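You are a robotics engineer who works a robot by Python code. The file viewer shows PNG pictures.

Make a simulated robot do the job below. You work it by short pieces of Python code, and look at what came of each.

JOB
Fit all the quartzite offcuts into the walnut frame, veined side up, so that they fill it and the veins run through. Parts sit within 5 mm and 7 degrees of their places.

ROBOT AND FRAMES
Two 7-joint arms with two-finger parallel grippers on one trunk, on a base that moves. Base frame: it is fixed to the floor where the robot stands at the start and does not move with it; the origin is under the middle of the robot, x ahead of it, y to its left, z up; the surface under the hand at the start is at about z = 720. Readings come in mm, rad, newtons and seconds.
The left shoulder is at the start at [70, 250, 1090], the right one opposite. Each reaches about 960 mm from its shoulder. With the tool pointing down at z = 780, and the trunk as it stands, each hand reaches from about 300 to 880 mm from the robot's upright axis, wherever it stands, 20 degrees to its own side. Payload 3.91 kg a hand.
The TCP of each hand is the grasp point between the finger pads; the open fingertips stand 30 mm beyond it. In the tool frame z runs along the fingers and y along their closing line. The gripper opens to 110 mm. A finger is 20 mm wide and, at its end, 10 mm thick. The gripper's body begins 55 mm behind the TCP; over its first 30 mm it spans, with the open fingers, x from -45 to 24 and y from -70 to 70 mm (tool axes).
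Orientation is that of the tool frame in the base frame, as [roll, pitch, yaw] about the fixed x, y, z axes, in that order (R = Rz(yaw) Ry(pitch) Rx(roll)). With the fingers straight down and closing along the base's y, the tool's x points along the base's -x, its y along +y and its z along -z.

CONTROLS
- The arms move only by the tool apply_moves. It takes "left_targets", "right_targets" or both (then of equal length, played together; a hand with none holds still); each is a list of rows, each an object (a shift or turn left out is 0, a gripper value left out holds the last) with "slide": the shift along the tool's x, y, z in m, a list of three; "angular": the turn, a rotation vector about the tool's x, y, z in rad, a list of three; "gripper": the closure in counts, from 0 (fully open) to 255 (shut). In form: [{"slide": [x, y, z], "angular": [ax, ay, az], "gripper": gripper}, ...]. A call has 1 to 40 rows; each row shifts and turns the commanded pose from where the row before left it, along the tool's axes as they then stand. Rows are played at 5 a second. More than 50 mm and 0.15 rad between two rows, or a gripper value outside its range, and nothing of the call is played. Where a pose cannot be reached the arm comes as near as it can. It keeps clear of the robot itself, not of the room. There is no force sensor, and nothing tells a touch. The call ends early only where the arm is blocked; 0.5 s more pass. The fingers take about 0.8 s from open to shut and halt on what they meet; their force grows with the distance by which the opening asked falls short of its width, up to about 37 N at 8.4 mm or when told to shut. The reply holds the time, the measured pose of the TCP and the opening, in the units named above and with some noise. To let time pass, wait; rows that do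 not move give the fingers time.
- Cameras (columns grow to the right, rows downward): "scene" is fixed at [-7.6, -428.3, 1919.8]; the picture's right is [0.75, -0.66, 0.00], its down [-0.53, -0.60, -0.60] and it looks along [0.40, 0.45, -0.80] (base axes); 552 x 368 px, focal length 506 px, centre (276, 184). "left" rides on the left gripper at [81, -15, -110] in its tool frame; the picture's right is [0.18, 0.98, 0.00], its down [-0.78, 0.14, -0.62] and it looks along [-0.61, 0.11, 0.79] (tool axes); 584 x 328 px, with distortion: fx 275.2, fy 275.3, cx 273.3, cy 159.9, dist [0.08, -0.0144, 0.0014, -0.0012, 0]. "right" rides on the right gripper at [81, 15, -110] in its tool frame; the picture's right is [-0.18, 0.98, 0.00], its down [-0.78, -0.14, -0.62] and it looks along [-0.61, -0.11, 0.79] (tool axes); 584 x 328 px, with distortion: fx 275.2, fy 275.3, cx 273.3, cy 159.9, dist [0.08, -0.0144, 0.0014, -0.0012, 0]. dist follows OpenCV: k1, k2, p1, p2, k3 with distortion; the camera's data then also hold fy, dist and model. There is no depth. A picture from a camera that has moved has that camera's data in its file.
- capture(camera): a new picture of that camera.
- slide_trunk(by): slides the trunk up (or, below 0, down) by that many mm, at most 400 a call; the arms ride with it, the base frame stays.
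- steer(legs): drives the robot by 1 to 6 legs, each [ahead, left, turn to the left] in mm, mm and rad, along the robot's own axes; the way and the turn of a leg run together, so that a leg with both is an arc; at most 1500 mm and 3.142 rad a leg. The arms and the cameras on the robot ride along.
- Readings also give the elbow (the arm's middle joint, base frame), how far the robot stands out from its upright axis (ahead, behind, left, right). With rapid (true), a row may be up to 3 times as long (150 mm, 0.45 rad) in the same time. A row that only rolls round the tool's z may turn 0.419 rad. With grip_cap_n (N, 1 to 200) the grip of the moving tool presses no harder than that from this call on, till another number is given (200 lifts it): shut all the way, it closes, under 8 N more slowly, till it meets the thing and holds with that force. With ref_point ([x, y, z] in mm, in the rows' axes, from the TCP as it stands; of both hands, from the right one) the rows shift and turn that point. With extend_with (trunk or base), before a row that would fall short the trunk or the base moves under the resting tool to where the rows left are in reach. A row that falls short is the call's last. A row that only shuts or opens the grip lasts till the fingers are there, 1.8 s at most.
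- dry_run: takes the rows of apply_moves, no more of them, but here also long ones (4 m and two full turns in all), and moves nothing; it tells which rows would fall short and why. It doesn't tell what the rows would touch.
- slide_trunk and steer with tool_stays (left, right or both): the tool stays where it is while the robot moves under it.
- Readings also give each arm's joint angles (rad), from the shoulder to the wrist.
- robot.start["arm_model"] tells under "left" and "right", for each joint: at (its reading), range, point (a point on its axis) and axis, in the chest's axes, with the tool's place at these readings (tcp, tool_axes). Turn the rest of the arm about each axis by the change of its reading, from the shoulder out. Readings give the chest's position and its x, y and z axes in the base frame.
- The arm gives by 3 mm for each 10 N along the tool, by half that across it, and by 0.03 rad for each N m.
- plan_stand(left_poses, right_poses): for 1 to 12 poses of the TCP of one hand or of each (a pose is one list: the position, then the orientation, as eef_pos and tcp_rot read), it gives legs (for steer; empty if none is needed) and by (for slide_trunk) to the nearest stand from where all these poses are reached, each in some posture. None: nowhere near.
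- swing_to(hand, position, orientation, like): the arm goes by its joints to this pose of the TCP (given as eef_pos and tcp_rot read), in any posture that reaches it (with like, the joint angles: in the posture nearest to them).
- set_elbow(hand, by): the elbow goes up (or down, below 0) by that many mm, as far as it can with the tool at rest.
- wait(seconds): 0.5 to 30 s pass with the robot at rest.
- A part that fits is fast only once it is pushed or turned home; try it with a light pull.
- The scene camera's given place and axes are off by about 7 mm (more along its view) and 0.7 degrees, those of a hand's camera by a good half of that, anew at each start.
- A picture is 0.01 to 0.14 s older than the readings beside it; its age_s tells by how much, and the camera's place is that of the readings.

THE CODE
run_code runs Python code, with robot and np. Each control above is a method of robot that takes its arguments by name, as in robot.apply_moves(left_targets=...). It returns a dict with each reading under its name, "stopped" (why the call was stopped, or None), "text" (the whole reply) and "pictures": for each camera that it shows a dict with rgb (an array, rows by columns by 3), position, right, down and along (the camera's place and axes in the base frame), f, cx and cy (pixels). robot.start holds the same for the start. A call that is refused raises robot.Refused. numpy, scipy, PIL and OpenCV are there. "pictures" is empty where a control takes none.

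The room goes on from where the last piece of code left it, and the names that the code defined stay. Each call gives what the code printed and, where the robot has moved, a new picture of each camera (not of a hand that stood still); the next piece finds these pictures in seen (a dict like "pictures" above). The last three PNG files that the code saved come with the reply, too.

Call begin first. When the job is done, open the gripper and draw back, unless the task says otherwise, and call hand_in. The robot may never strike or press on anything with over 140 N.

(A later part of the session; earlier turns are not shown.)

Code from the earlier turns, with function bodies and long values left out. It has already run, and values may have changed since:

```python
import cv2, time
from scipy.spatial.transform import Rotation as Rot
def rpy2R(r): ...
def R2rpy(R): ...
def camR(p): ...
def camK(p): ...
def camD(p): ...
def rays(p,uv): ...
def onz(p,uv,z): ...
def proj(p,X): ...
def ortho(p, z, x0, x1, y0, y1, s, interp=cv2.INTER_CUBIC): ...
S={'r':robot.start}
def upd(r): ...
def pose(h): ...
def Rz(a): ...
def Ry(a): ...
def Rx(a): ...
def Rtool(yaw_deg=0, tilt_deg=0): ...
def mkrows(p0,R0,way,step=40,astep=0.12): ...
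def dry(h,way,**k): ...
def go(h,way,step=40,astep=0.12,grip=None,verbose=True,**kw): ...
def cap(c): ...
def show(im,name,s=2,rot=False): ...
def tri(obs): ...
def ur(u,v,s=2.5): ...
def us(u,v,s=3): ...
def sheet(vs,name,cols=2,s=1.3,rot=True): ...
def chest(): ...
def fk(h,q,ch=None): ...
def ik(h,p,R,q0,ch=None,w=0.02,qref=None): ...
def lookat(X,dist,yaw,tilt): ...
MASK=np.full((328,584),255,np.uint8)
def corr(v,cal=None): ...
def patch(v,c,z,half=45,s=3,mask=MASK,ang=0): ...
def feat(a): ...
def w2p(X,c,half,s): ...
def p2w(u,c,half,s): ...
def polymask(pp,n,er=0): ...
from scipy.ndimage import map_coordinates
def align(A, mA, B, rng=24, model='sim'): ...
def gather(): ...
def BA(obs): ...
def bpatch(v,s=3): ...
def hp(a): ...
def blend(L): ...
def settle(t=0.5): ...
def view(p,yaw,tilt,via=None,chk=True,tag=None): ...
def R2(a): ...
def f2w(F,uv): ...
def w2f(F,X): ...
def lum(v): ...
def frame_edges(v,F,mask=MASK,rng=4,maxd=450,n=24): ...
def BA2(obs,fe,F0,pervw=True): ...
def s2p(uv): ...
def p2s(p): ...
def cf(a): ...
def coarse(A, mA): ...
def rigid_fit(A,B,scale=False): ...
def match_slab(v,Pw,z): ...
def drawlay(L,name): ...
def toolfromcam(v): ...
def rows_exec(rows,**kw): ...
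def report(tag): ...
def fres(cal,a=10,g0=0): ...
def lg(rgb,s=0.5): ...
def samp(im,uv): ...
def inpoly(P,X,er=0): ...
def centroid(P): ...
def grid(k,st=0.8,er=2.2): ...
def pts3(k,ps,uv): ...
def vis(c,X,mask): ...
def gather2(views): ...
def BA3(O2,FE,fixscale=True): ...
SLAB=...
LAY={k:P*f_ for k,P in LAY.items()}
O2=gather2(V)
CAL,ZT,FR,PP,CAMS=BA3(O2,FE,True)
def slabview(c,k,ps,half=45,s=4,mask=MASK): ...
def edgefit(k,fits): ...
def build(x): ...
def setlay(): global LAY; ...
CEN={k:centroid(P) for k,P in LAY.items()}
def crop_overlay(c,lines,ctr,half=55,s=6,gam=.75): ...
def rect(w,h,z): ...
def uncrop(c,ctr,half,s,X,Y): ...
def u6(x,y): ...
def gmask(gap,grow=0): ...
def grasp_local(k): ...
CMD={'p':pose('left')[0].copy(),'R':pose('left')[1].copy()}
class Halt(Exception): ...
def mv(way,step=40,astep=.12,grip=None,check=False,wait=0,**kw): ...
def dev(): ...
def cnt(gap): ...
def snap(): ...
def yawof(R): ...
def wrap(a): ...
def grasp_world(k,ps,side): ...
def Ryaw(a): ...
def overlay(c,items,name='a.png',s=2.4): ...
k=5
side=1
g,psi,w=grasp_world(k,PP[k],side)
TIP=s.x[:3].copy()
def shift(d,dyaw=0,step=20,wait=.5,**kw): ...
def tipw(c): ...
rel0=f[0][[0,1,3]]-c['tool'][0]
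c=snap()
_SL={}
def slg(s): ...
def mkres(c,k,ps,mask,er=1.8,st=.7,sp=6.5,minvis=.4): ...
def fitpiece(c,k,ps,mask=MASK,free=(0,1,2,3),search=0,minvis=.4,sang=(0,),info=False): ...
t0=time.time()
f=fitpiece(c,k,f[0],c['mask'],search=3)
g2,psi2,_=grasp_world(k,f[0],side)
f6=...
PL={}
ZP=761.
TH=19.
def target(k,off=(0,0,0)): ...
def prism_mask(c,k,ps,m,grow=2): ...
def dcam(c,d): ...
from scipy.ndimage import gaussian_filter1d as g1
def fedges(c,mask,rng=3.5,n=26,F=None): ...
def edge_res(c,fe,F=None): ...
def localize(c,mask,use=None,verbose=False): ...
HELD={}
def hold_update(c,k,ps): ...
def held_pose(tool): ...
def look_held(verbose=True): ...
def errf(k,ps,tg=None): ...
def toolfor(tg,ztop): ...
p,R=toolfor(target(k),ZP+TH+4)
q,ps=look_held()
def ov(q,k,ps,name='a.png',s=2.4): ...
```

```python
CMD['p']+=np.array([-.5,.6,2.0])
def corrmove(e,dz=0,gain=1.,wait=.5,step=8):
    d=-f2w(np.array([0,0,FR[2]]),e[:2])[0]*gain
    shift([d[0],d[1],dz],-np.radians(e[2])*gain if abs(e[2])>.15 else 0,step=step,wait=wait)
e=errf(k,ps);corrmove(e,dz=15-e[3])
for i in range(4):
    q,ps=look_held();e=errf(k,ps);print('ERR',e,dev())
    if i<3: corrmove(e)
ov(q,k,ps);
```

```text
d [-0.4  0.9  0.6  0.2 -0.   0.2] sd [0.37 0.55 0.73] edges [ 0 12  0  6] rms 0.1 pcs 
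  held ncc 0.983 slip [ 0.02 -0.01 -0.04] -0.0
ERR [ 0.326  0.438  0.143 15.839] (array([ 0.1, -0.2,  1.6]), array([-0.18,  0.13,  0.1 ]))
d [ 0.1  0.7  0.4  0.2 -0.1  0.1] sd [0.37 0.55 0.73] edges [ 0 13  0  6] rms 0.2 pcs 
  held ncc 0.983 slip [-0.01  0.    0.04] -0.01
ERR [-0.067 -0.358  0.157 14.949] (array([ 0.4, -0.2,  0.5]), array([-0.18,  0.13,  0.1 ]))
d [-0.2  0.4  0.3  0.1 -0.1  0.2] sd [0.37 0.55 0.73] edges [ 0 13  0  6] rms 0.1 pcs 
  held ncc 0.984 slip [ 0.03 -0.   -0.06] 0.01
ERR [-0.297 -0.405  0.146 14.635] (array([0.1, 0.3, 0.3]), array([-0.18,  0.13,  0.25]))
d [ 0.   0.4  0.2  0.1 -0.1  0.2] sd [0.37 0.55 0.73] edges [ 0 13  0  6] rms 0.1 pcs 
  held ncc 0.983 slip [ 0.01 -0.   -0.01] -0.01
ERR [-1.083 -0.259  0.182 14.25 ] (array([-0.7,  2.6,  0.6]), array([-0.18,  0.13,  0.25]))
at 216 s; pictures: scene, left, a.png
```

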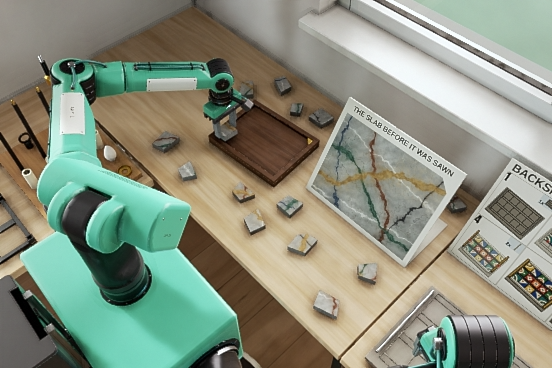

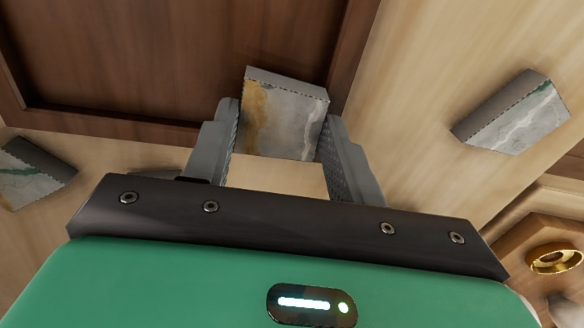

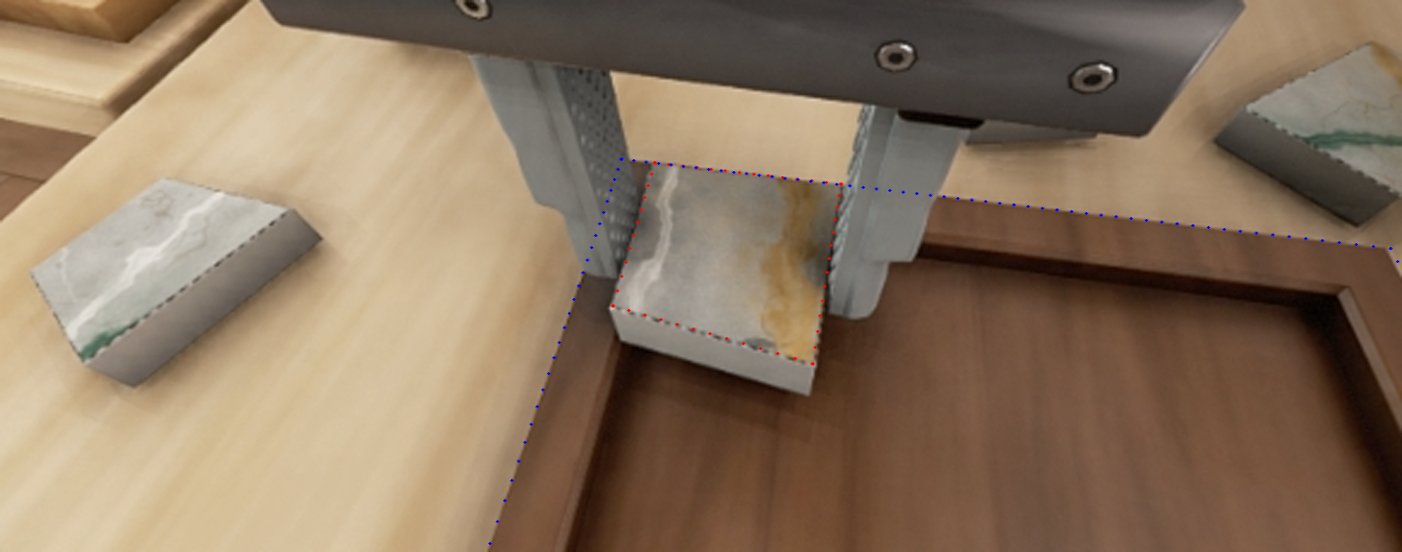

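```python
shift([0,0,14])
def ee(tag):
    q,ps=look_held(False);e=errf(k,ps);print(f'{tag:18s}',e.round(2),np.array(S['r']['left_joint angles']),S['r']['chest position']);return e
ee('start');settle(1);ee('wait');settle(2);ee('wait')
for d in [(0,0,0),(.5,0,0),(.5,0,0),(.5,0,0),(.5,0,0),(-.5,0,0),(-.5,0,0),(-.5,0,0),(-.5,0,0),(0,.5,0),(0,.5,0),(0,.5,0),(0,-.5,0),(0,-.5,0),(0,-.5,0),(0,0,-3),(0,0,-3),(0,0,-3),(0,0,-3),(0,0,12),(0,0,-12),(0,0,12),(0,0,-12)]:
    w_=f2w(np.array([0,0,FR[2]]),d[:2])[0];shift([w_[0],w_[1],d[2]],step=6);ee(str(d))
```

```text
start              [ 0.95  0.51  0.21 29.4 ] [ 1.51   1.164 -1.719  1.585  1.546 -1.367  2.08 ] [3.9, 0.3, 1094.2]
wait               [ 0.97  0.53  0.2  29.34] [ 1.51   1.164 -1.719  1.585  1.546 -1.367  2.08 ] [3.9, 0.3, 1094.2]
wait               [ 0.95  0.54  0.2  29.36] [ 1.51   1.164 -1.719  1.585  1.546 -1.367  2.08 ] [3.9, 0.3, 1094.2]
(0, 0, 0)          [ 0.96  0.54  0.21 29.34] [ 1.51   1.164 -1.719  1.585  1.546 -1.367  2.08 ] [3.9, 0.3, 1094.2]
(0.5, 0, 0)        [ 1.88  0.63  0.25 29.03] [ 1.51   1.162 -1.719  1.585  1.546 -1.365  2.082] [3.9, 0.3, 1094.2]
(0.5, 0, 0)        [ 1.83  0.62  0.25 29.03] [ 1.51   1.162 -1.719  1.585  1.546 -1.365  2.082] [3.9, 0.3, 1094.2]
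(0.5, 0, 0)        [ 2.54  0.7   0.31 28.62] [ 1.508  1.161 -1.719  1.585  1.546 -1.365  2.084] [3.9, 0.3, 1094.2]
(0.5, 0, 0)        [ 2.49  0.7   0.31 28.62] [ 1.508  1.161 -1.719  1.585  1.546 -1.365  2.084] [3.9, 0.3, 1094.2]
(-0.5, 0, 0)       [ 2.47  0.7   0.31 28.59] [ 1.508  1.161 -1.719  1.585  1.546 -1.365  2.084] [3.9, 0.3, 1094.2]
(-0.5, 0, 0)       [ 2.51  0.71  0.31 28.64] [ 1.508  1.161 -1.719  1.585  1.546 -1.365  2.084] [3.9, 0.3, 1094.2]
(-0.5, 0, 0)       [ 0.65  0.33  0.15 29.22] [ 1.51   1.164 -1.717  1.585  1.546 -1.367  2.08 ] [3.9, 0.3, 1094.2]
(-0.5, 0, 0)       [ 0.22 -0.06  0.17 28.65] [ 1.508  1.166 -1.717  1.585  1.546 -1.365  2.08 ] [3.9, 0.3, 1094.2]
(0, 0.5, 0)        [ 0.38  0.95  0.18 28.51] [ 1.506  1.164 -1.717  1.581  1.546 -1.365  2.079] [3.9, 0.3, 1094.2]
(0, 0.5, 0)        [ 0.15  1.78  0.14 29.04] [ 1.508  1.162 -1.717  1.58   1.546 -1.365  2.077] [3.9, 0.3, 1094.2]
(0, 0.5, 0)        [ 1.12  1.85  0.18 28.7 ] [ 1.506  1.161 -1.717  1.58   1.546 -1.365  2.079] [3.9, 0.3, 1094.2]
(0, -0.5, 0)       [ 0.63  1.32  0.11 28.11] [ 1.506  1.162 -1.717  1.581  1.546 -1.365  2.079] [3.9, 0.3, 1094.2]
(0, -0.5, 0)       [ 0.9   0.81  0.24 27.85] [ 1.504  1.162 -1.717  1.581  1.545 -1.363  2.08 ] [3.9, 0.3, 1094.2]
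(0, -0.5, 0)       [ 0.6   0.18  0.19 28.31] [ 1.506  1.164 -1.717  1.585  1.545 -1.365  2.08 ] [3.9, 0.3, 1094.2]
(0, 0, -3)         [ 0.47  0.32  0.12 24.61] [ 1.499  1.162 -1.717  1.581  1.543 -1.358  2.08 ] [3.9, 0.3, 1094.2]
(0, 0, -3)         [ 1.27  0.14  0.22 21.51] [ 1.494  1.161 -1.717  1.581  1.541 -1.353  2.082] [3.9, 0.3, 1094.2]
(0, 0, -3)         [ 0.25  0.14  0.32 18.63] [ 1.491  1.161 -1.719  1.578  1.539 -1.347  2.079] [3.9, 0.3, 1094.2]
(0, 0, -3)         [-0.34 -0.23  0.16 16.19] [ 1.485  1.159 -1.719  1.574  1.538 -1.342  2.079] [3.8, 0.3, 1094.2]
(0, 0, 12)         [ 0.57  0.99  0.18 28.34] [ 1.499  1.162 -1.707  1.581  1.543 -1.368  2.079] [3.9, 0.3, 1094.2]
(0, 0, -12)        [ 0.99  0.99  0.18 16.02] [ 1.478  1.157 -1.71   1.574  1.536 -1.344  2.079] [3.9, 0.3, 1094.2]
(0, 0, 12)         [ 0.63  0.73  0.18 28.34] [ 1.492  1.164 -1.698  1.583  1.539 -1.37   2.08 ] [3.9, 0.3, 1094.2]
(0, 0, -12)        [ 0.44  0.2   0.14 16.69] [ 1.494  1.159 -1.733  1.576  1.541 -1.339  2.08 ] [3.0, 0.7, 1094.0]
at 243 s; pictures: scene
```

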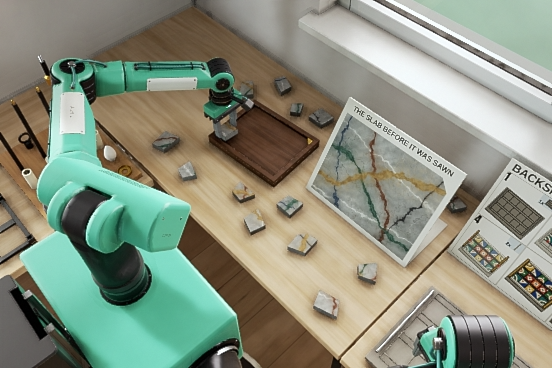

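```python
e=ee('start');corrmove(e,dz=-5,gain=.8,step=4);e=ee('-5')
corrmove(e,dz=-4,gain=.5,step=4);e=ee('-4')
corrmove(e,dz=-4,gain=.5,step=4);e=ee('-4')
for i in range(5):
    z0=e[3];p0_=HELD['p'].copy();shift([0,0,-1.3]);e=ee('-1.3');print('   held',HELD['p'],dev())
    if e[3]<-1.5 or abs(HELD['p'][2]-p0_[2])>.3: break
q,ps=look_held();ov(q,k,ps);
```

```text
start              [ 0.47  0.21  0.14 16.74] [ 1.494  1.159 -1.733  1.576  1.541 -1.339  2.08 ] [3.0, 0.7, 1094.0]
-5                 [ 1.3   0.74  0.19 12.21] [ 1.485  1.155 -1.733  1.571  1.539 -1.328  2.079] [3.0, 0.7, 1094.0]
-4                 [-0.01  0.19  0.14  7.84] [ 1.478  1.155 -1.735  1.569  1.536 -1.321  2.077] [3.0, 0.7, 1094.0]
-4                 [-0.23 -0.13  0.23  3.97] [ 1.471  1.154 -1.735  1.567  1.534 -1.314  2.077] [3.0, 0.7, 1094.0]
-1.3               [-0.76  0.07  0.17  2.55] [ 1.468  1.154 -1.735  1.564  1.534 -1.311  2.075] [3.0, 0.7, 1094.0]
   held [-0.046 -0.747 22.628] (array([ 0.5,  0.6, -0.5]), array([-0.18,  0.13,  0.35]))
-1.3               [-0.75 -0.23  0.25  2.28] [ 1.468  1.154 -1.735  1.564  1.532 -1.311  2.075] [2.9, 0.5, 1094.0]
   held [-0.053 -0.757 22.591] (array([0.2, 0.5, 0.4]), array([-0.18,  0.13,  0.35]))
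-1.3               [-0.64 -0.11  0.11  2.32] [ 1.466  1.15  -1.735  1.56   1.534 -1.312  2.073] [1.7, -0.4, 1094.5]
   held [-0.107 -0.73  22.661] (array([0.3, 0.5, 1.7]), array([-0.08,  0.26,  0.35]))
-1.3               [-0.59 -0.13  0.08  2.36] [ 1.466  1.152 -1.735  1.562  1.532 -1.312  2.075] [2.0, -0.4, 1094.5]
   held [-0.106 -0.753 22.608] (array([0.2, 0.4, 2.9]), array([-0.07,  0.14,  0.35]))
-1.3               [-1.26 -0.53  0.23  1.3 ] [ 1.466  1.148 -1.735  1.56   1.529 -1.314  2.077] [1.3, -0.6, 1094.6]
   held [-0.199 -0.711 22.728] (array([0.3, 0.3, 4.2]), array([0.16, 0.16, 0.46]))
d [ 0.1  0.7  0.4  0.2 -0.2  0.3] sd [0.38 0.57 0.71] edges [ 0 18  0  5] rms 0.2 pcs 
  held ncc 0.983 slip [ 0.05 -0.01 -0.08] 0.02
at 251 s; pictures: scene, left, a.png
```

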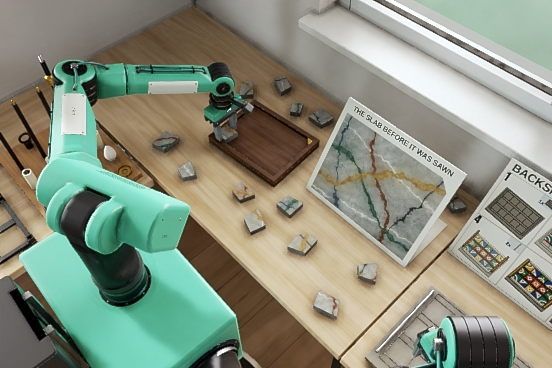

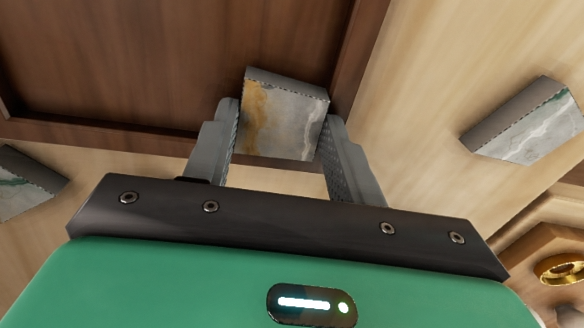

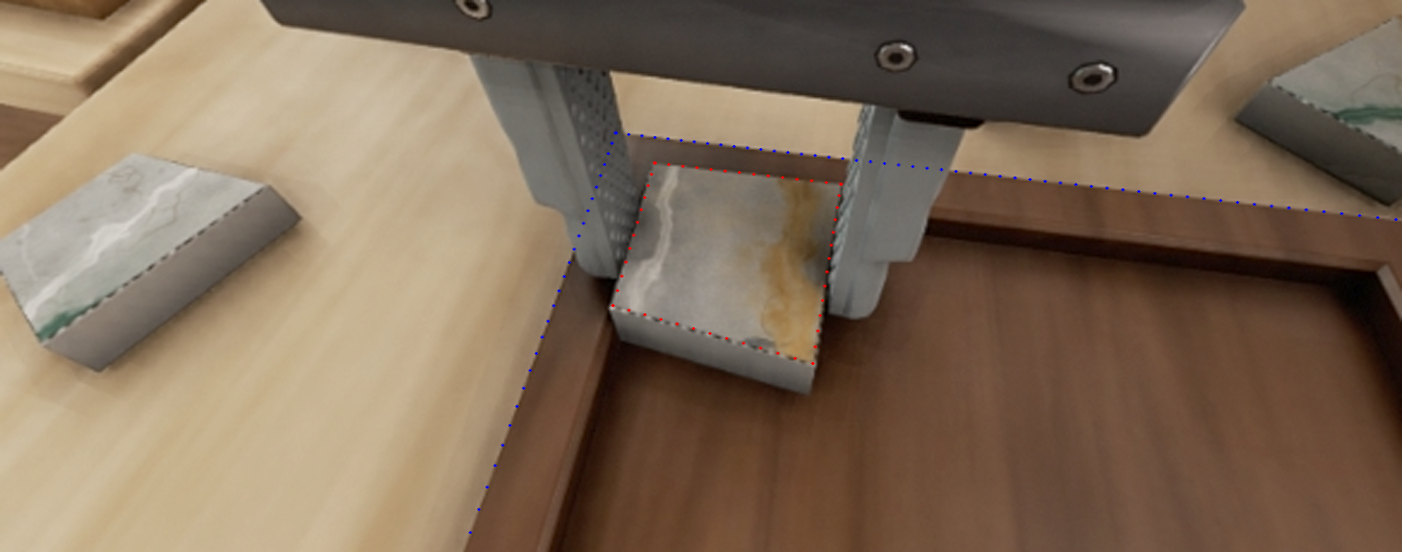

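```python
shift([0,0,3.8]);e=ee('ease')
rows_exec([{'gripper':cnt(w+10)}]);settle(.4)
shift([0,0,50],step=12)
c=snap();q=localize(c,prism_mask(c,k,target(k),c['mask']),verbose=True)
f=fitpiece(q,k,target(k),c['mask'],search=1.5);print(f,errf(k,f[0]))
ov(q,k,f[0]);
```

```text
ease               [-0.94 -0.52  0.22  1.37] [ 1.466  1.15  -1.733  1.564  1.529 -1.314  2.079] [2.2, -0.1, 1094.5]
Traceback (most recent call last):
  File "code49", line 3, in <module>
    rows_exec([{'gripper':cnt(w+10)}]);settle(.4)
                                       ~~~~~~^^^^
  File "code25", line 2, in settle
    def settle(t=0.5): return upd(robot.wait(seconds=t))
                                  ~~~~~~~~~~^^^^^^^^^^^
Refused: 0.4 is not a number from 0.5 to 30
at 253 s; pictures: scene, left
```

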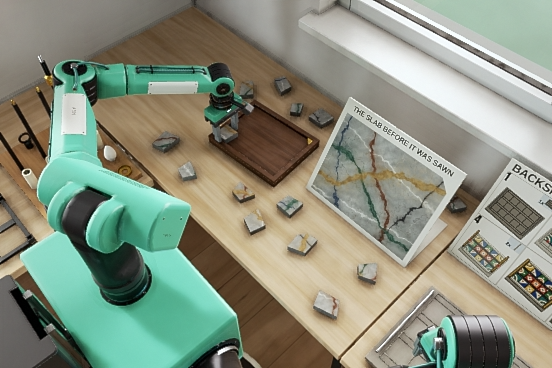

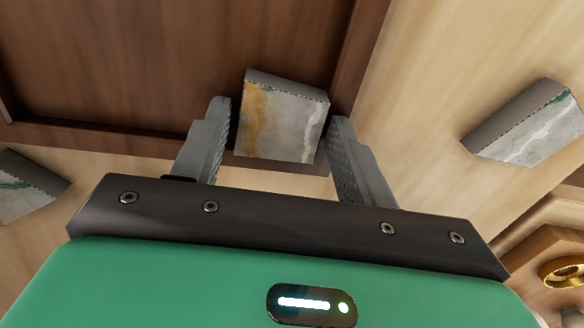

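```python
settle(.5)
for dz in (0,25,60):
    if dz: shift([0,0,dz],step=12)
    c=snap();q=localize(c,prism_mask(c,k,target(k),c['mask']),verbose=True)
    f=fitpiece(q,k,target(k),c['mask'],search=1.5);print(f,errf(k,f[0]))
    f6=fitpiece(q,k,np.r_[f[0],0,0],c['mask'],free=range(6));print(np.degrees(f6[0][4:]))
    for j in (4,7,1):
        fj=fitpiece(q,j,PP[j],c['mask'])
        if fj: print('   ',j,fj[0]-PP[j],fj[1:])
ov(q,k,f[0]);
```

```text
d [-0.1 -0.4 -0.2 -0.1 -0.2  0.3] sd [0.37 0.57 0.71] edges [ 0 17  0  5] rms 0.2 pcs 
(array([585.614, 478.977,   0.114, 762.992]), 0.989, 1.0) [-0.361 -0.218 -0.146  1.992]
[-0.666 -0.487]
    7 [-0.088 -0.103  0.005 -0.02 ] (0.973, 0.99)
    1 [-0.172  0.287  0.003 -0.005] (0.977, 0.42)
d [-0.8 -0.4  0.6  0.  -0.   0.3] sd [0.25 0.25 0.21] edges [ 0 21  2  6] rms 0.1 pcs 
(array([585.715, 478.88 ,   0.113, 763.061]), 0.992, 1.0) [-0.253 -0.129 -0.192  2.061]
[-0.588 -0.301]
    7 [ 0.283 -0.334  0.004  0.368] (0.969, 1.0)
    1 [ 0.224  0.008 -0.     0.249] (0.983, 0.81)
d [ 0.2  0.7  0.9  0.3 -0.1  0.1] sd [0.29 0.3  0.25] edges [ 0 21  6  9] rms 0.1 pcs 
(array([585.691, 478.901,   0.114, 763.017]), 0.994, 1.0) [-0.277 -0.15  -0.143  2.017]
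[-0.878 -0.223]
    7 [ 0.373 -0.397  0.003  0.67 ] (0.963, 1.0)
    1 [ 0.056 -0.207  0.001  0.271] (0.987, 1.0)
at 257 s; pictures: scene, left, a.png
```

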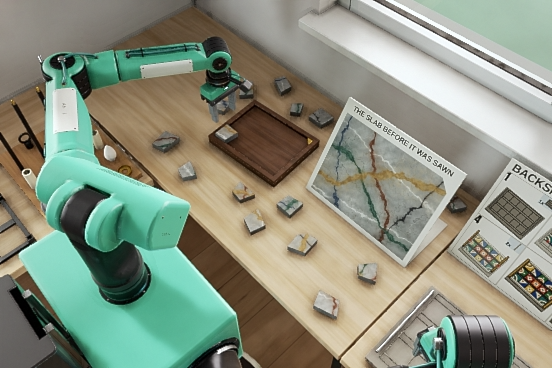

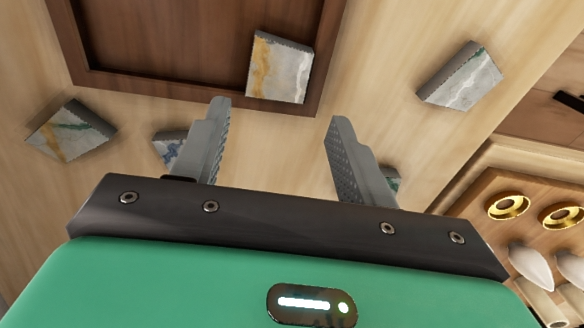

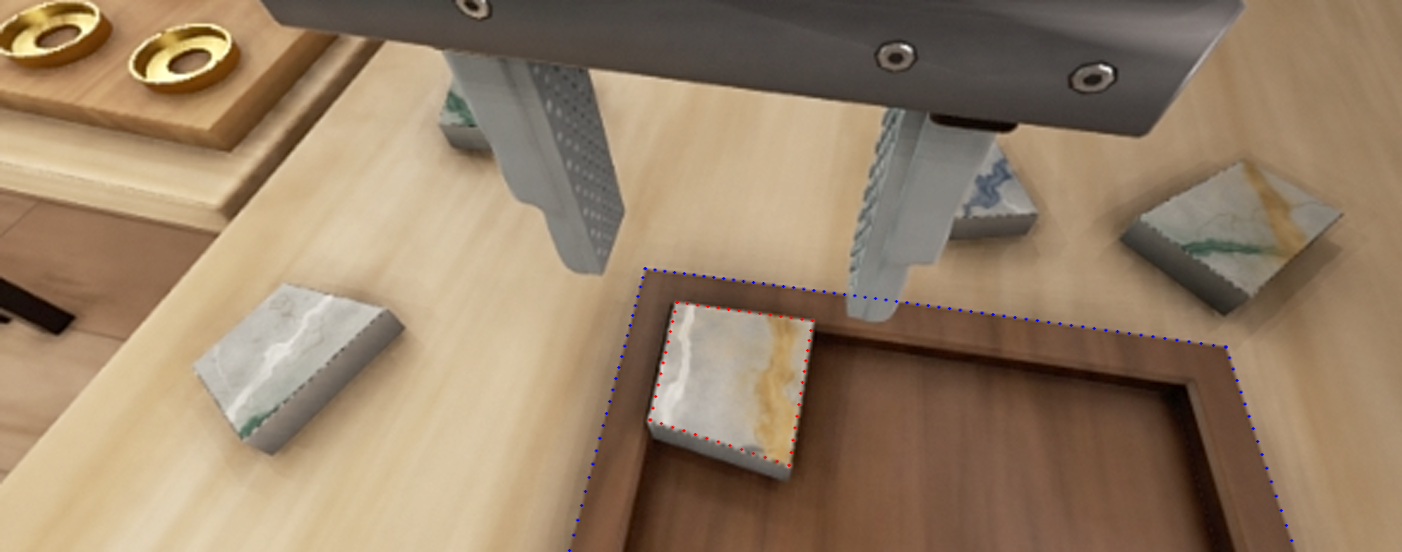

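```python
ZP=763.;TH=20.
PL[5]=np.array([585.70,478.89,0.1137,763.03]);PP.pop(5,None)
SPREAD=np.array([.004,.006])
def target(k,off=(0,0,0)):
    return np.array([*f2w(FR,CEN[k]*(1+SPREAD)+np.array(off[:2]))[0],FR[2]+off[2],ZP])
def segd(P,Q):
    # signed separation of two convex polygons (SAT, lower bound of the distance)
    best=-1e9
    for A,B in ((P,Q),(Q,P)):
        for i in range(len(A)):
            e=A[(i+1)%len(A)]-A[i];n=np.array([e[1],-e[0]])/np.linalg.norm(e)
            if (A.mean(0)-A[i])@n>0: n=-n
            best=max(best,((B-A[i])@n).min())
    return best
def finger_clear(k,g,psi,gap):
    out=[]
    for sg in (-1,1):
        F_=np.array([(-10.5,gap/2),(10.5,gap/2),(10.5,gap/2+11),(-10.5,gap/2+11)])*[1,sg]@R2(psi).T+g[:2]
        out+=[(round(segd(F_,pts3(j,PP[j],LAY[j])[:,:2]),1),j) for j in PP if j!=k]+[(round(segd(F_,rect(FR[3],FR[4],0)[:4,:2])-7,1),'frame')]
    return min(out,key=lambda t:t[0])
def near_yaw(psi,lo=-185,hi=125):
    a=np.degrees(wrap(psi));return a-360 if a>hi else (a+360 if a<lo else a)
def turnway(p,a1,n=None):
    # straight move to p with the yaw going continuously to a1 (deg)
    a0=YAW['a'];n=int(abs(a1-a0)//80)+1;p0=CMD['p']
    return [(p0+(np.array(p)-p0)*(i+1)/n,Ryaw(np.radians(a0+(a1-a0)*(i+1)/n))) for i in range(n)]
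def cur_yaw():
    a=np.degrees(yawof(CMD['R']));YAW['a']+=np.degrees(wrap(np.radians(a-YAW['a'])));return YAW['a']
YAW={'a':95.};cur_yaw()
def travel(p,a1,zsafe,via=(),**kw):
    cur_yaw();p=np.array(p,float)
    if CMD['p'][2]<zsafe-1: mv([(np.r_[CMD['p'][:2],zsafe],None)],step=20)
    for v_ in via: mv([(np.r_[v_,zsafe],None)],step=30,check=True)
    mv(turnway(np.r_[p[:2],max(zsafe,p[2])],a1)+[(p,None)],step=30,astep=.14,check=True,**kw);YAW['a']=a1
def pick(k,side,depth=6.,extra=22,yaw=None,zsafe=835,via=(),cap_=22):
    g,psi,w=grasp_world(k,PP[k],side);a1=near_yaw(psi) if yaw is None else yaw
    cl=finger_clear(k,g,psi,w+extra);print('pick',k,'yaw',round(a1),'clear',cl)
    if cl[0]<3: raise Halt('finger clearance')
    rows_exec([{'gripper':cnt(w+extra)}])
    travel(g+[0,0,50],a1,zsafe,via,wait=.5)
    ps=PP[k]
    for it in range(4):
        c=snap();f=fitpiece(c,k,ps,c['mask'],search=4.5 if it==0 else 1.5,sang=(-.04,0,.04) if it==0 else (0,))
        if f is None or f[1]<.9: overlay(c,[(pts3(k,ps,LAY[k]),(255,0,0))]);raise Halt(f'bad fit {f}')
        ps=f[0];g2,psi2,_=grasp_world(k,ps,side);d=g2-[0,0,depth]-tipw(c);da=wrap(psi2-yawof(c['tool'][1]))
        dc=d[:2]@[np.cos(psi2+np.pi/2),np.sin(psi2+np.pi/2)]
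        if it and abs(d[2])<.6 and abs(dc)<.9 and np.linalg.norm(d[:2])<1.6: break
        if it<3: shift(d,da if abs(da)>.006 else 0,step=12)
    print('  before closing',d.round(1),'q',S['r']['left_joint angles'])
    rows_exec([{'gripper':255}],grip_cap_n=cap_);settle(.6);gap=S['r']['left_finger_gap']
    c=snap();f=fitpiece(c,k,ps,c['mask'],search=1.5,sang=(-.04,0,.04));hold_update(c,k,f[0]);HELD['w']=w;HELD['side']=side
    if abs(gap-w)>4: raise Halt(f'gap {gap} vs {w}')
    PP.pop(k);shift([0,0,30],step=10)
    c=snap();f=fitpiece(c,k,held_pose(c['tool']),c['mask'],search=1.5);hold_update(c,k,f[0])
    f6=fitpiece(c,k,np.r_[f[0],0,0],c['mask'],free=range(6));HELD['depth']=TIP[2]-HELD['p'][2]
    print('  held gap',gap,'w',round(w,1),'ncc',f[1],'p',HELD['p'].round(1),'depth',round(HELD['depth'],1),'tilt',np.degrees(f6[0][4:]).round(1))
    if f[1]<.9 or np.abs(np.degrees(f6[0][4:])).max()>2.5: raise Halt('held check')
    overlay(c,[(pts3(k,f[0],LAY[k]),(255,0,0))])
def gaps(k,ps):
    P=w2f(FR,pts3(k,ps,LAY[k]));o={j:round(float(segd(P,w2f(FR,pts3(j,PL[j],LAY[j])))),1) for j in PL if j!=k}
    o={j:v for j,v in o.items() if v<4.5};wl=min(120.3-np.abs(P[:,0]).max(),90.4-np.abs(P[:,1]).max())
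    if wl<4.5: o['wall']=round(float(wl),1)
    return o
def servo(k,tg,zrel,tol=.45,n=7,ztol=.9,vb=False):
    for it in range(n):
        q,ps=look_held(vb);e=errf(k,ps,tg)
        ok=np.abs(e[:2]).max()<tol+.04*it and abs(e[2])<.45 and abs(e[3]-zrel)<ztol
        if ok or it==n-1: break
        corrmove(e,dz=(zrel-e[3]) if abs(e[3]-zrel)>ztol*.6 else 0,gain=1. if np.abs(e[:2]).max()>1.5 else .7,step=6)
    print(f'  z{zrel:.1f}: it',it,'err',e.round(2),gaps(k,ps),'sd',q['sd'][:3].round(2),list(q['ncc']))
    return q,ps,e
def carry(k,tg,zsafe=835,via=(),yaw=None):
    p,R=toolfor(tg,ZP+TH+9);a1=near_yaw(yawof(R)) if yaw is None else yaw
    travel(p,a1,zsafe,via,wait=.5)
    return servo(k,tg,TH+2.5)
def lower(k,tg,zrel,first=7):
    # enter the hole, check that the piece really went down, then go on
    q,ps=look_held(False);e=errf(k,ps,tg);p0=HELD['p'].copy()
    while e[3]-zrel>1.:
        dz=-min(first,e[3]-zrel);z0=e[3];corrmove(e*(0 if z0>TH else .5),dz=dz,step=3.5)
        q,ps=look_held(False);e=errf(k,ps,tg);print('  down',e.round(2),gaps(k,ps),'slip',(HELD['p']-p0).round(1))
        if e[3]-(z0+dz)>1.6 or np.abs(HELD['p']-p0).max()>.7:
            ov(q,k,ps);raise Halt('blocked?')
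    return servo(k,tg,zrel,tol=.6,n=4)
def release(k,tg):
    q,ps=look_held(False);e0=errf(k,ps,tg)
    rows_exec([{'gripper':cnt(S['r']['left_finger_gap']+7)}]);settle(.6)
    shift([0,0,45],step=10);HELD.clear()
    return survey(k,tg,e0)
def survey(k,tg,e0=None):
    c=snap();ps=PL.pop(k,tg);q=localize(c,prism_mask(c,k,ps,c['mask']),verbose=True)
    f=fitpiece(q,k,ps,c['mask'],search=1.5);f6=fitpiece(q,k,np.r_[f[0],0,0],c['mask'],free=range(6));PL[k]=f[0]
    print('PLACED',k,'ncc',f[1],'before',None if e0 is None else e0.round(2),'after',errf(k,f[0],tg).round(2),'tilt',np.degrees(f6[0][4:]).round(1),gaps(k,f[0]))
    ov(q,k,f[0]);return q
pick(4,1)
```

```text
pick 4 yaw -64 clear (np.float64(32.9), 1)
  before closing [-0.1 -0.1  0.1] q [1.375, 0.988, -1.651, 0.953, 1.628, -1.311, -1.161]
  held gap 45.8 w 44.5 ncc 0.977 p [ 1.3  1.2 22.8] depth 5.5 tilt [-0.2 -0.2]
at 269 s; pictures: scene, left, a.png
```

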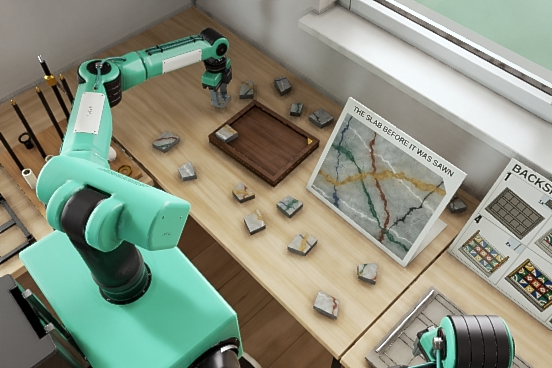

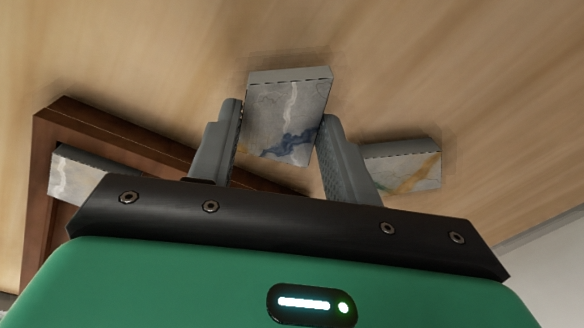

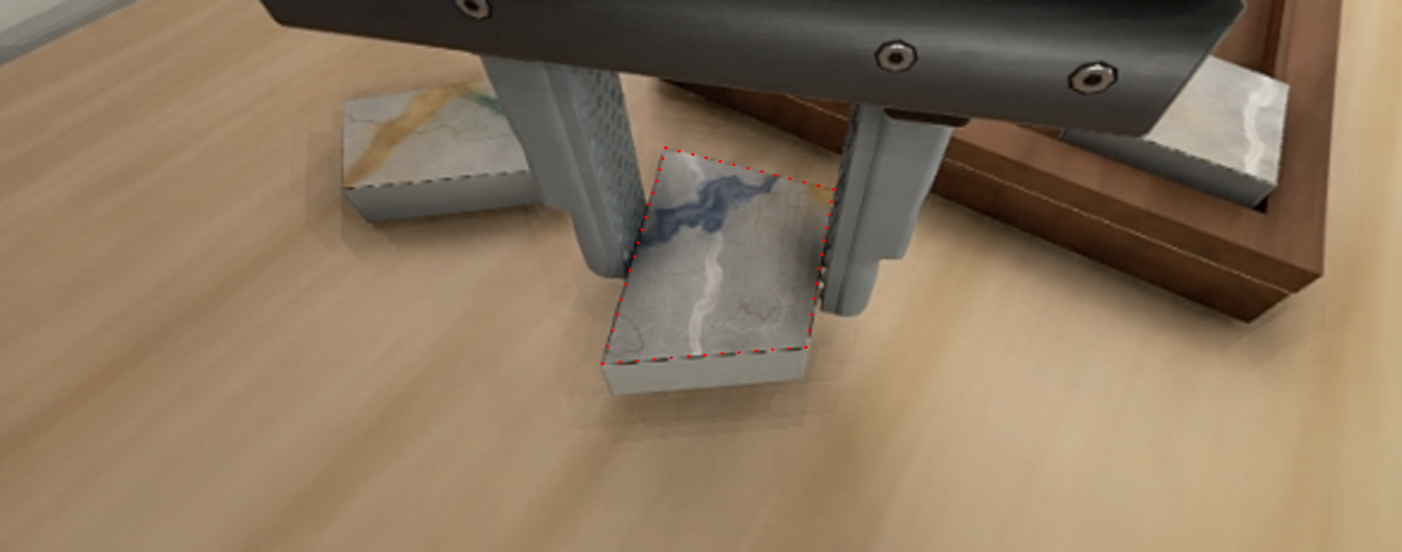

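```python
k=4;tg=target(k)
q,ps,e=carry(k,tg)
q,ps,e=lower(k,tg,1.2);ov(q,k,ps);
```

```text
z22.5: it 2 err [-0.47  0.18 -0.09 22.66] {5: 1.3, 'wall': 1.2} sd [0.25 0.38 0.21] [5]
  down [ 0.4  -0.38 -0.1  15.58] {5: 2.2, 'wall': 0.7} slip [ 0. -0. -0.]
  down [-0.33  0.75 -0.12  8.44] {5: 1.4, 'wall': 1.8} slip [ 0. -0. -0.]
  down [-0.06 -0.15 -0.15  1.31] {5: 1.8, 'wall': 0.9} slip [ 0. -0. -0.]
  z1.2: it 0 err [-0.05 -0.15 -0.15  1.31] {5: 1.8, 'wall': 0.9} sd [0.23 0.33 0.23] [5]
at 282 s; pictures: scene, left, a.png
```

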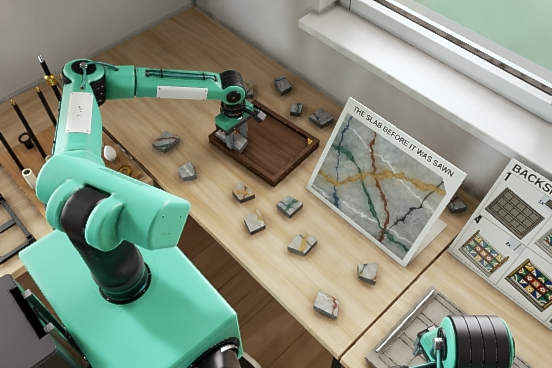

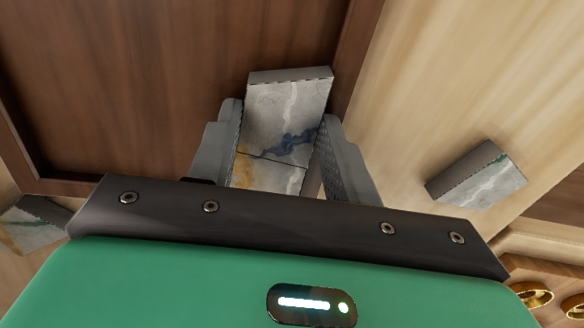

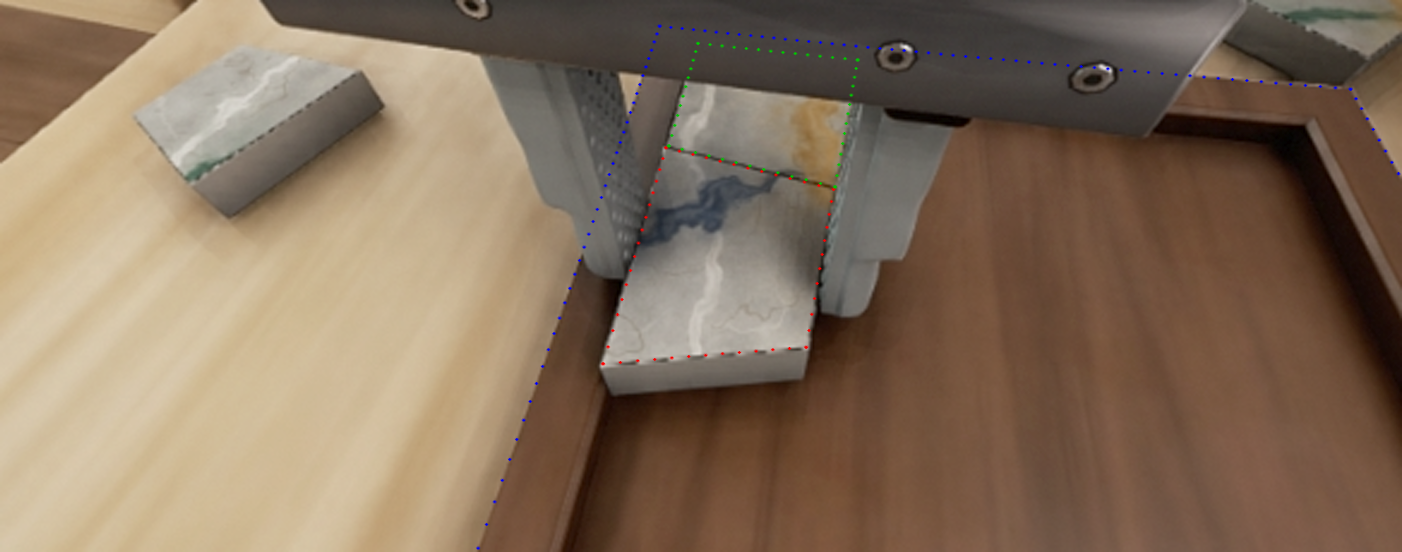

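```python
release(k,tg)
k=7;tg=target(k);pick(k,1)
q,ps,e=carry(k,tg)
q,ps,e=lower(k,tg,1.2)
release(k,tg);
```

```text
d [ 1.3  0.2  1.2  0.3 -0.6  0.2] sd [0.25 0.28 0.22] edges [ 0 12  9  9] rms 0.2 pcs 5:0.99
PLACED 4 ncc 0.99 before [-0.04 -0.15 -0.15  1.34] after [-0.13 -0.05 -0.12  0.41] tilt [0.2 0.1] {5: 1.7, 'wall': 1.0}
pick 7 yaw 74 clear (np.float64(81.0), 'frame')
  before closing [ 0.3 -0.1  0.4] q [1.346, 1.485, -1.749, 2.08, 1.347, -1.23, 1.93]
  held gap 41.8 w 40.8 ncc 0.938 p [ 1.7 -1.4 21.7] depth 6.6 tilt [-0.5 -0.4]
  z22.5: it 2 err [ 0.4  -0.06  0.07 21.8 ] {4: 2.4, 'wall': 1.0} sd [0.24 0.27 0.22] [4]
  down [ 0.18  0.91  0.04 15.1 ] {4: 2.4, 'wall': 2.0} slip [ 0.1 -0.  -0.1]
  down [ 0.56 -0.64  0.11  8.04] {4: 2.4, 'wall': 0.4} slip [ 0.1 -0.  -0.1]
  down [0.11 0.41 0.03 0.17] {4: 2.2, 'wall': 1.5} slip [ 0.  -0.  -0.1]
  z1.2: it 1 err [-0.25 -0.09  0.04  0.62] {4: 1.7, 'wall': 1.0} sd [0.26 0.47 0.5 ] [4]
d [ 0.5  0.9  0.2  0.3 -0.1  0.3] sd [0.25 0.27 0.22] edges [ 0  0 10 11] rms 0.2 pcs 4:0.98
PLACED 7 ncc 0.975 before [-0.23 -0.09  0.04  0.63] after [-0.32 -0.05  0.01 -0.08] tilt [-0.5 -0.9] {4: 1.7, 'wall': 1.0}
at 309 s; pictures: scene, left, a.png
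```

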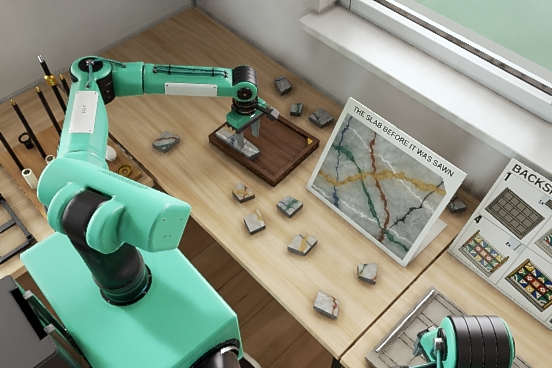

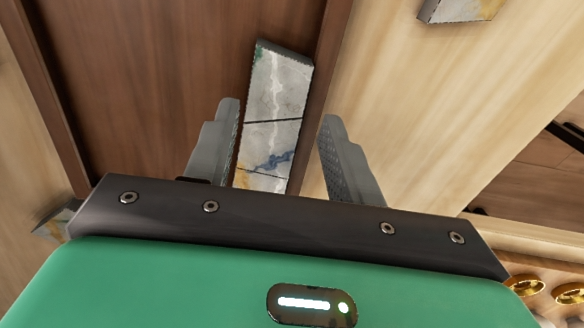

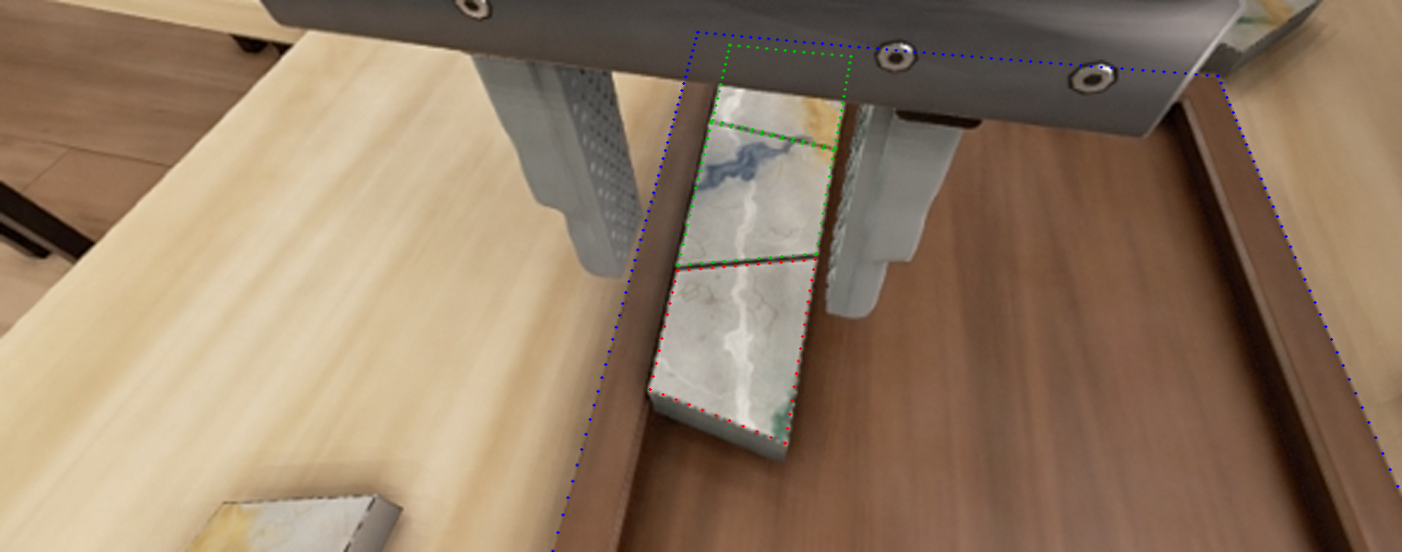

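```python
k=11;tg=target(k,(-.2,-.2,0));pick(k,-1,via=[(520,200)])
q,ps,e=carry(k,tg,via=[(560,270)]);ov(q,k,ps);print(q['info'])
```

```text
pick 11 yaw 9 clear (np.float64(37.5), 9)
  before closing [-0.3 -0.1  0.3] q [1.419, 0.449, -1.763, 1.861, 1.363, -1.365, 1.606]
  held gap 50.7 w 50.3 ncc 0.991 p [ 1.3 -0.4 22.5] depth 5.9 tilt [-0.5 -0.2]
  z22.5: it 3 err [ 0.19  0.08  0.11 21.85] {'wall': 1.1} sd [0.25 0.28 0.21] []
d [-0.7 -0.5  0.4 -0.2  0.2  0. ] sd [0.25 0.28 0.21] edges [12  0  3  2] rms 0.2 pcs
at 333 s; pictures: scene, left, a.png
```

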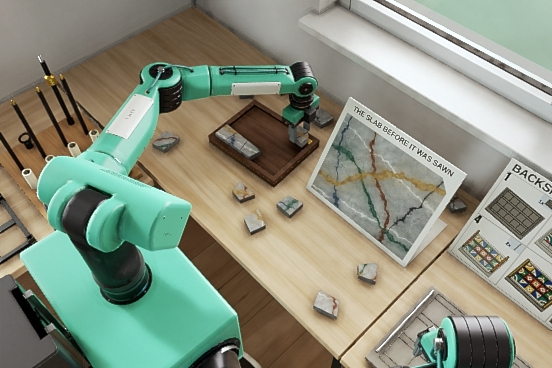

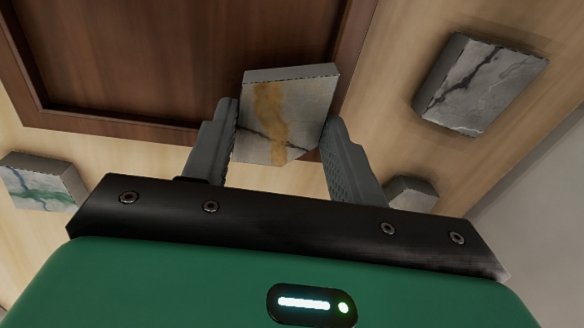

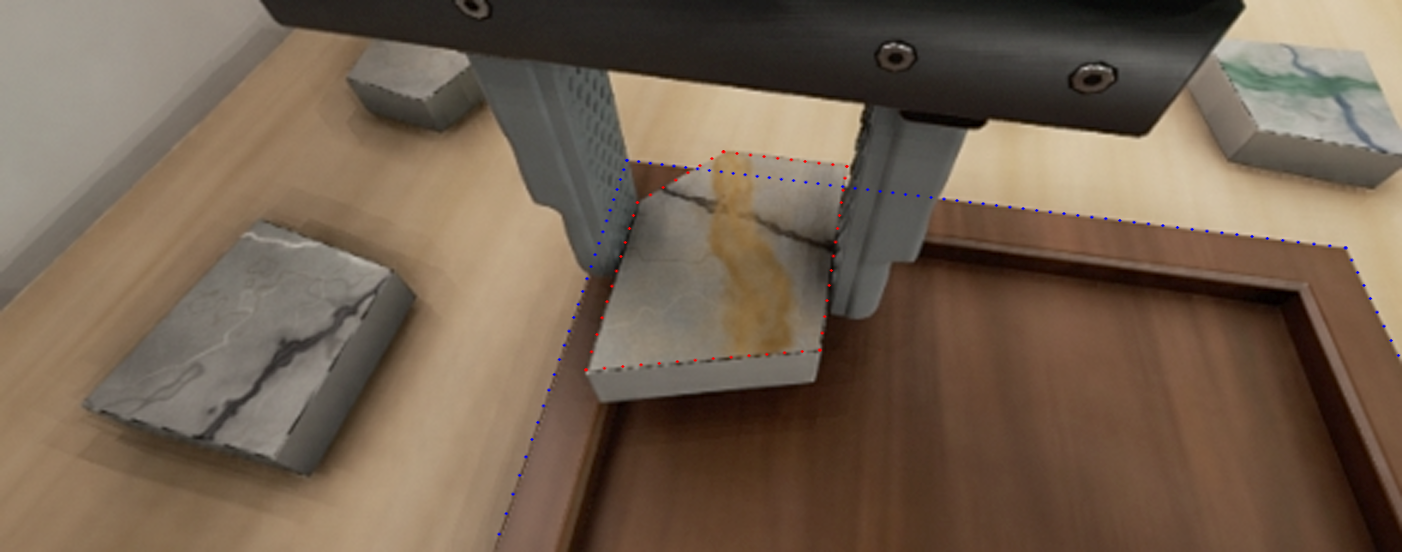

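```python
tg=target(k,(-.35,-.35,0))
q,ps,e=lower(k,tg,1.2)
release(k,tg)
k=10;tg=target(k,(-.1,0,0));pick(k,-1,via=[(560,270)])
q,ps,e=carry(k,tg,via=[(540,300)])
q,ps,e=lower(k,tg,1.2)
release(k,tg);
```

```text
down [ 0.34  0.38  0.04 15.66] {'wall': 1.1} slip [ 0. -0. -0.]
  down [0.47 0.49 0.19 9.  ] {'wall': 1.0} slip [-0.   0.   0.1]
  down [-0.34  0.14  0.17  1.72] {'wall': 1.3} slip [-0.1  0.   0.1]
  z1.2: it 0 err [-0.29  0.15  0.17  1.64] {'wall': 1.3} sd [0.38 0.59 0.7 ] []
d [-0.2  0.5  1.9 -0.1  0.2 -0.1] sd [0.26 0.27 0.21] edges [20  0  6  6] rms 0.3 pcs 
PLACED 11 ncc 0.993 before [-0.3   0.15  0.17  1.65] after [-0.48  0.31  0.19 -0.41] tilt [-0.4  1. ] {'wall': 1.1}
pick 10 yaw 71 clear (np.float64(37.1), 9)
  before closing [-0.   0.8  0.6] q [1.321, 0.843, -1.709, 2.131, 1.253, -1.386, 2.567]
  held gap 47.2 w 46.9 ncc 0.957 p [ 0.7 -0.4 21.8] depth 6.6 tilt [ 0.9 -0.1]
  z22.5: it 3 err [ 0.47  0.54 -0.06 22.53] {11: 0.5, 'wall': 0.5} sd [0.2  0.22 0.15] [7, 11]
  down [ 0.78 -0.14 -0.04 15.87] {11: 0.4, 'wall': 1.2} slip [-0.1  0.   0.2]
  down [ 0.93  0.11 -0.05  9.23] {11: 0.1, 'wall': 1.0} slip [-0.1  0.   0.1]
  down [ 0.7   0.   -0.07  3.06] {11: 0.4, 'wall': 1.1} slip [-0.1  0.   0.1]
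  down [ 0.35 -0.25 -0.02  1.09] {11: 0.8, 'wall': 1.3} slip [-0.1  0.   0.1]
  z1.2: it 0 err [ 0.33 -0.24 -0.03  1.1 ] {11: 0.8, 'wall': 1.3} sd [0.2  0.22 0.15] [7, 11]
d [-1.6  0.7 -0.1  0.6  1.8  2. ] sd [0.22 0.22 0.17] edges [ 0  0  7 10] rms 0.4 pcs 7:0.96 11:0.96
PLACED 10 ncc 0.992 before [ 0.31 -0.25 -0.02  1.13] after [-0.   -0.22 -0.05 -0.97] tilt [-0.7  0.5] {11: 1.1, 'wall': 1.3}
at 374 s; pictures: scene, left, a.png
```

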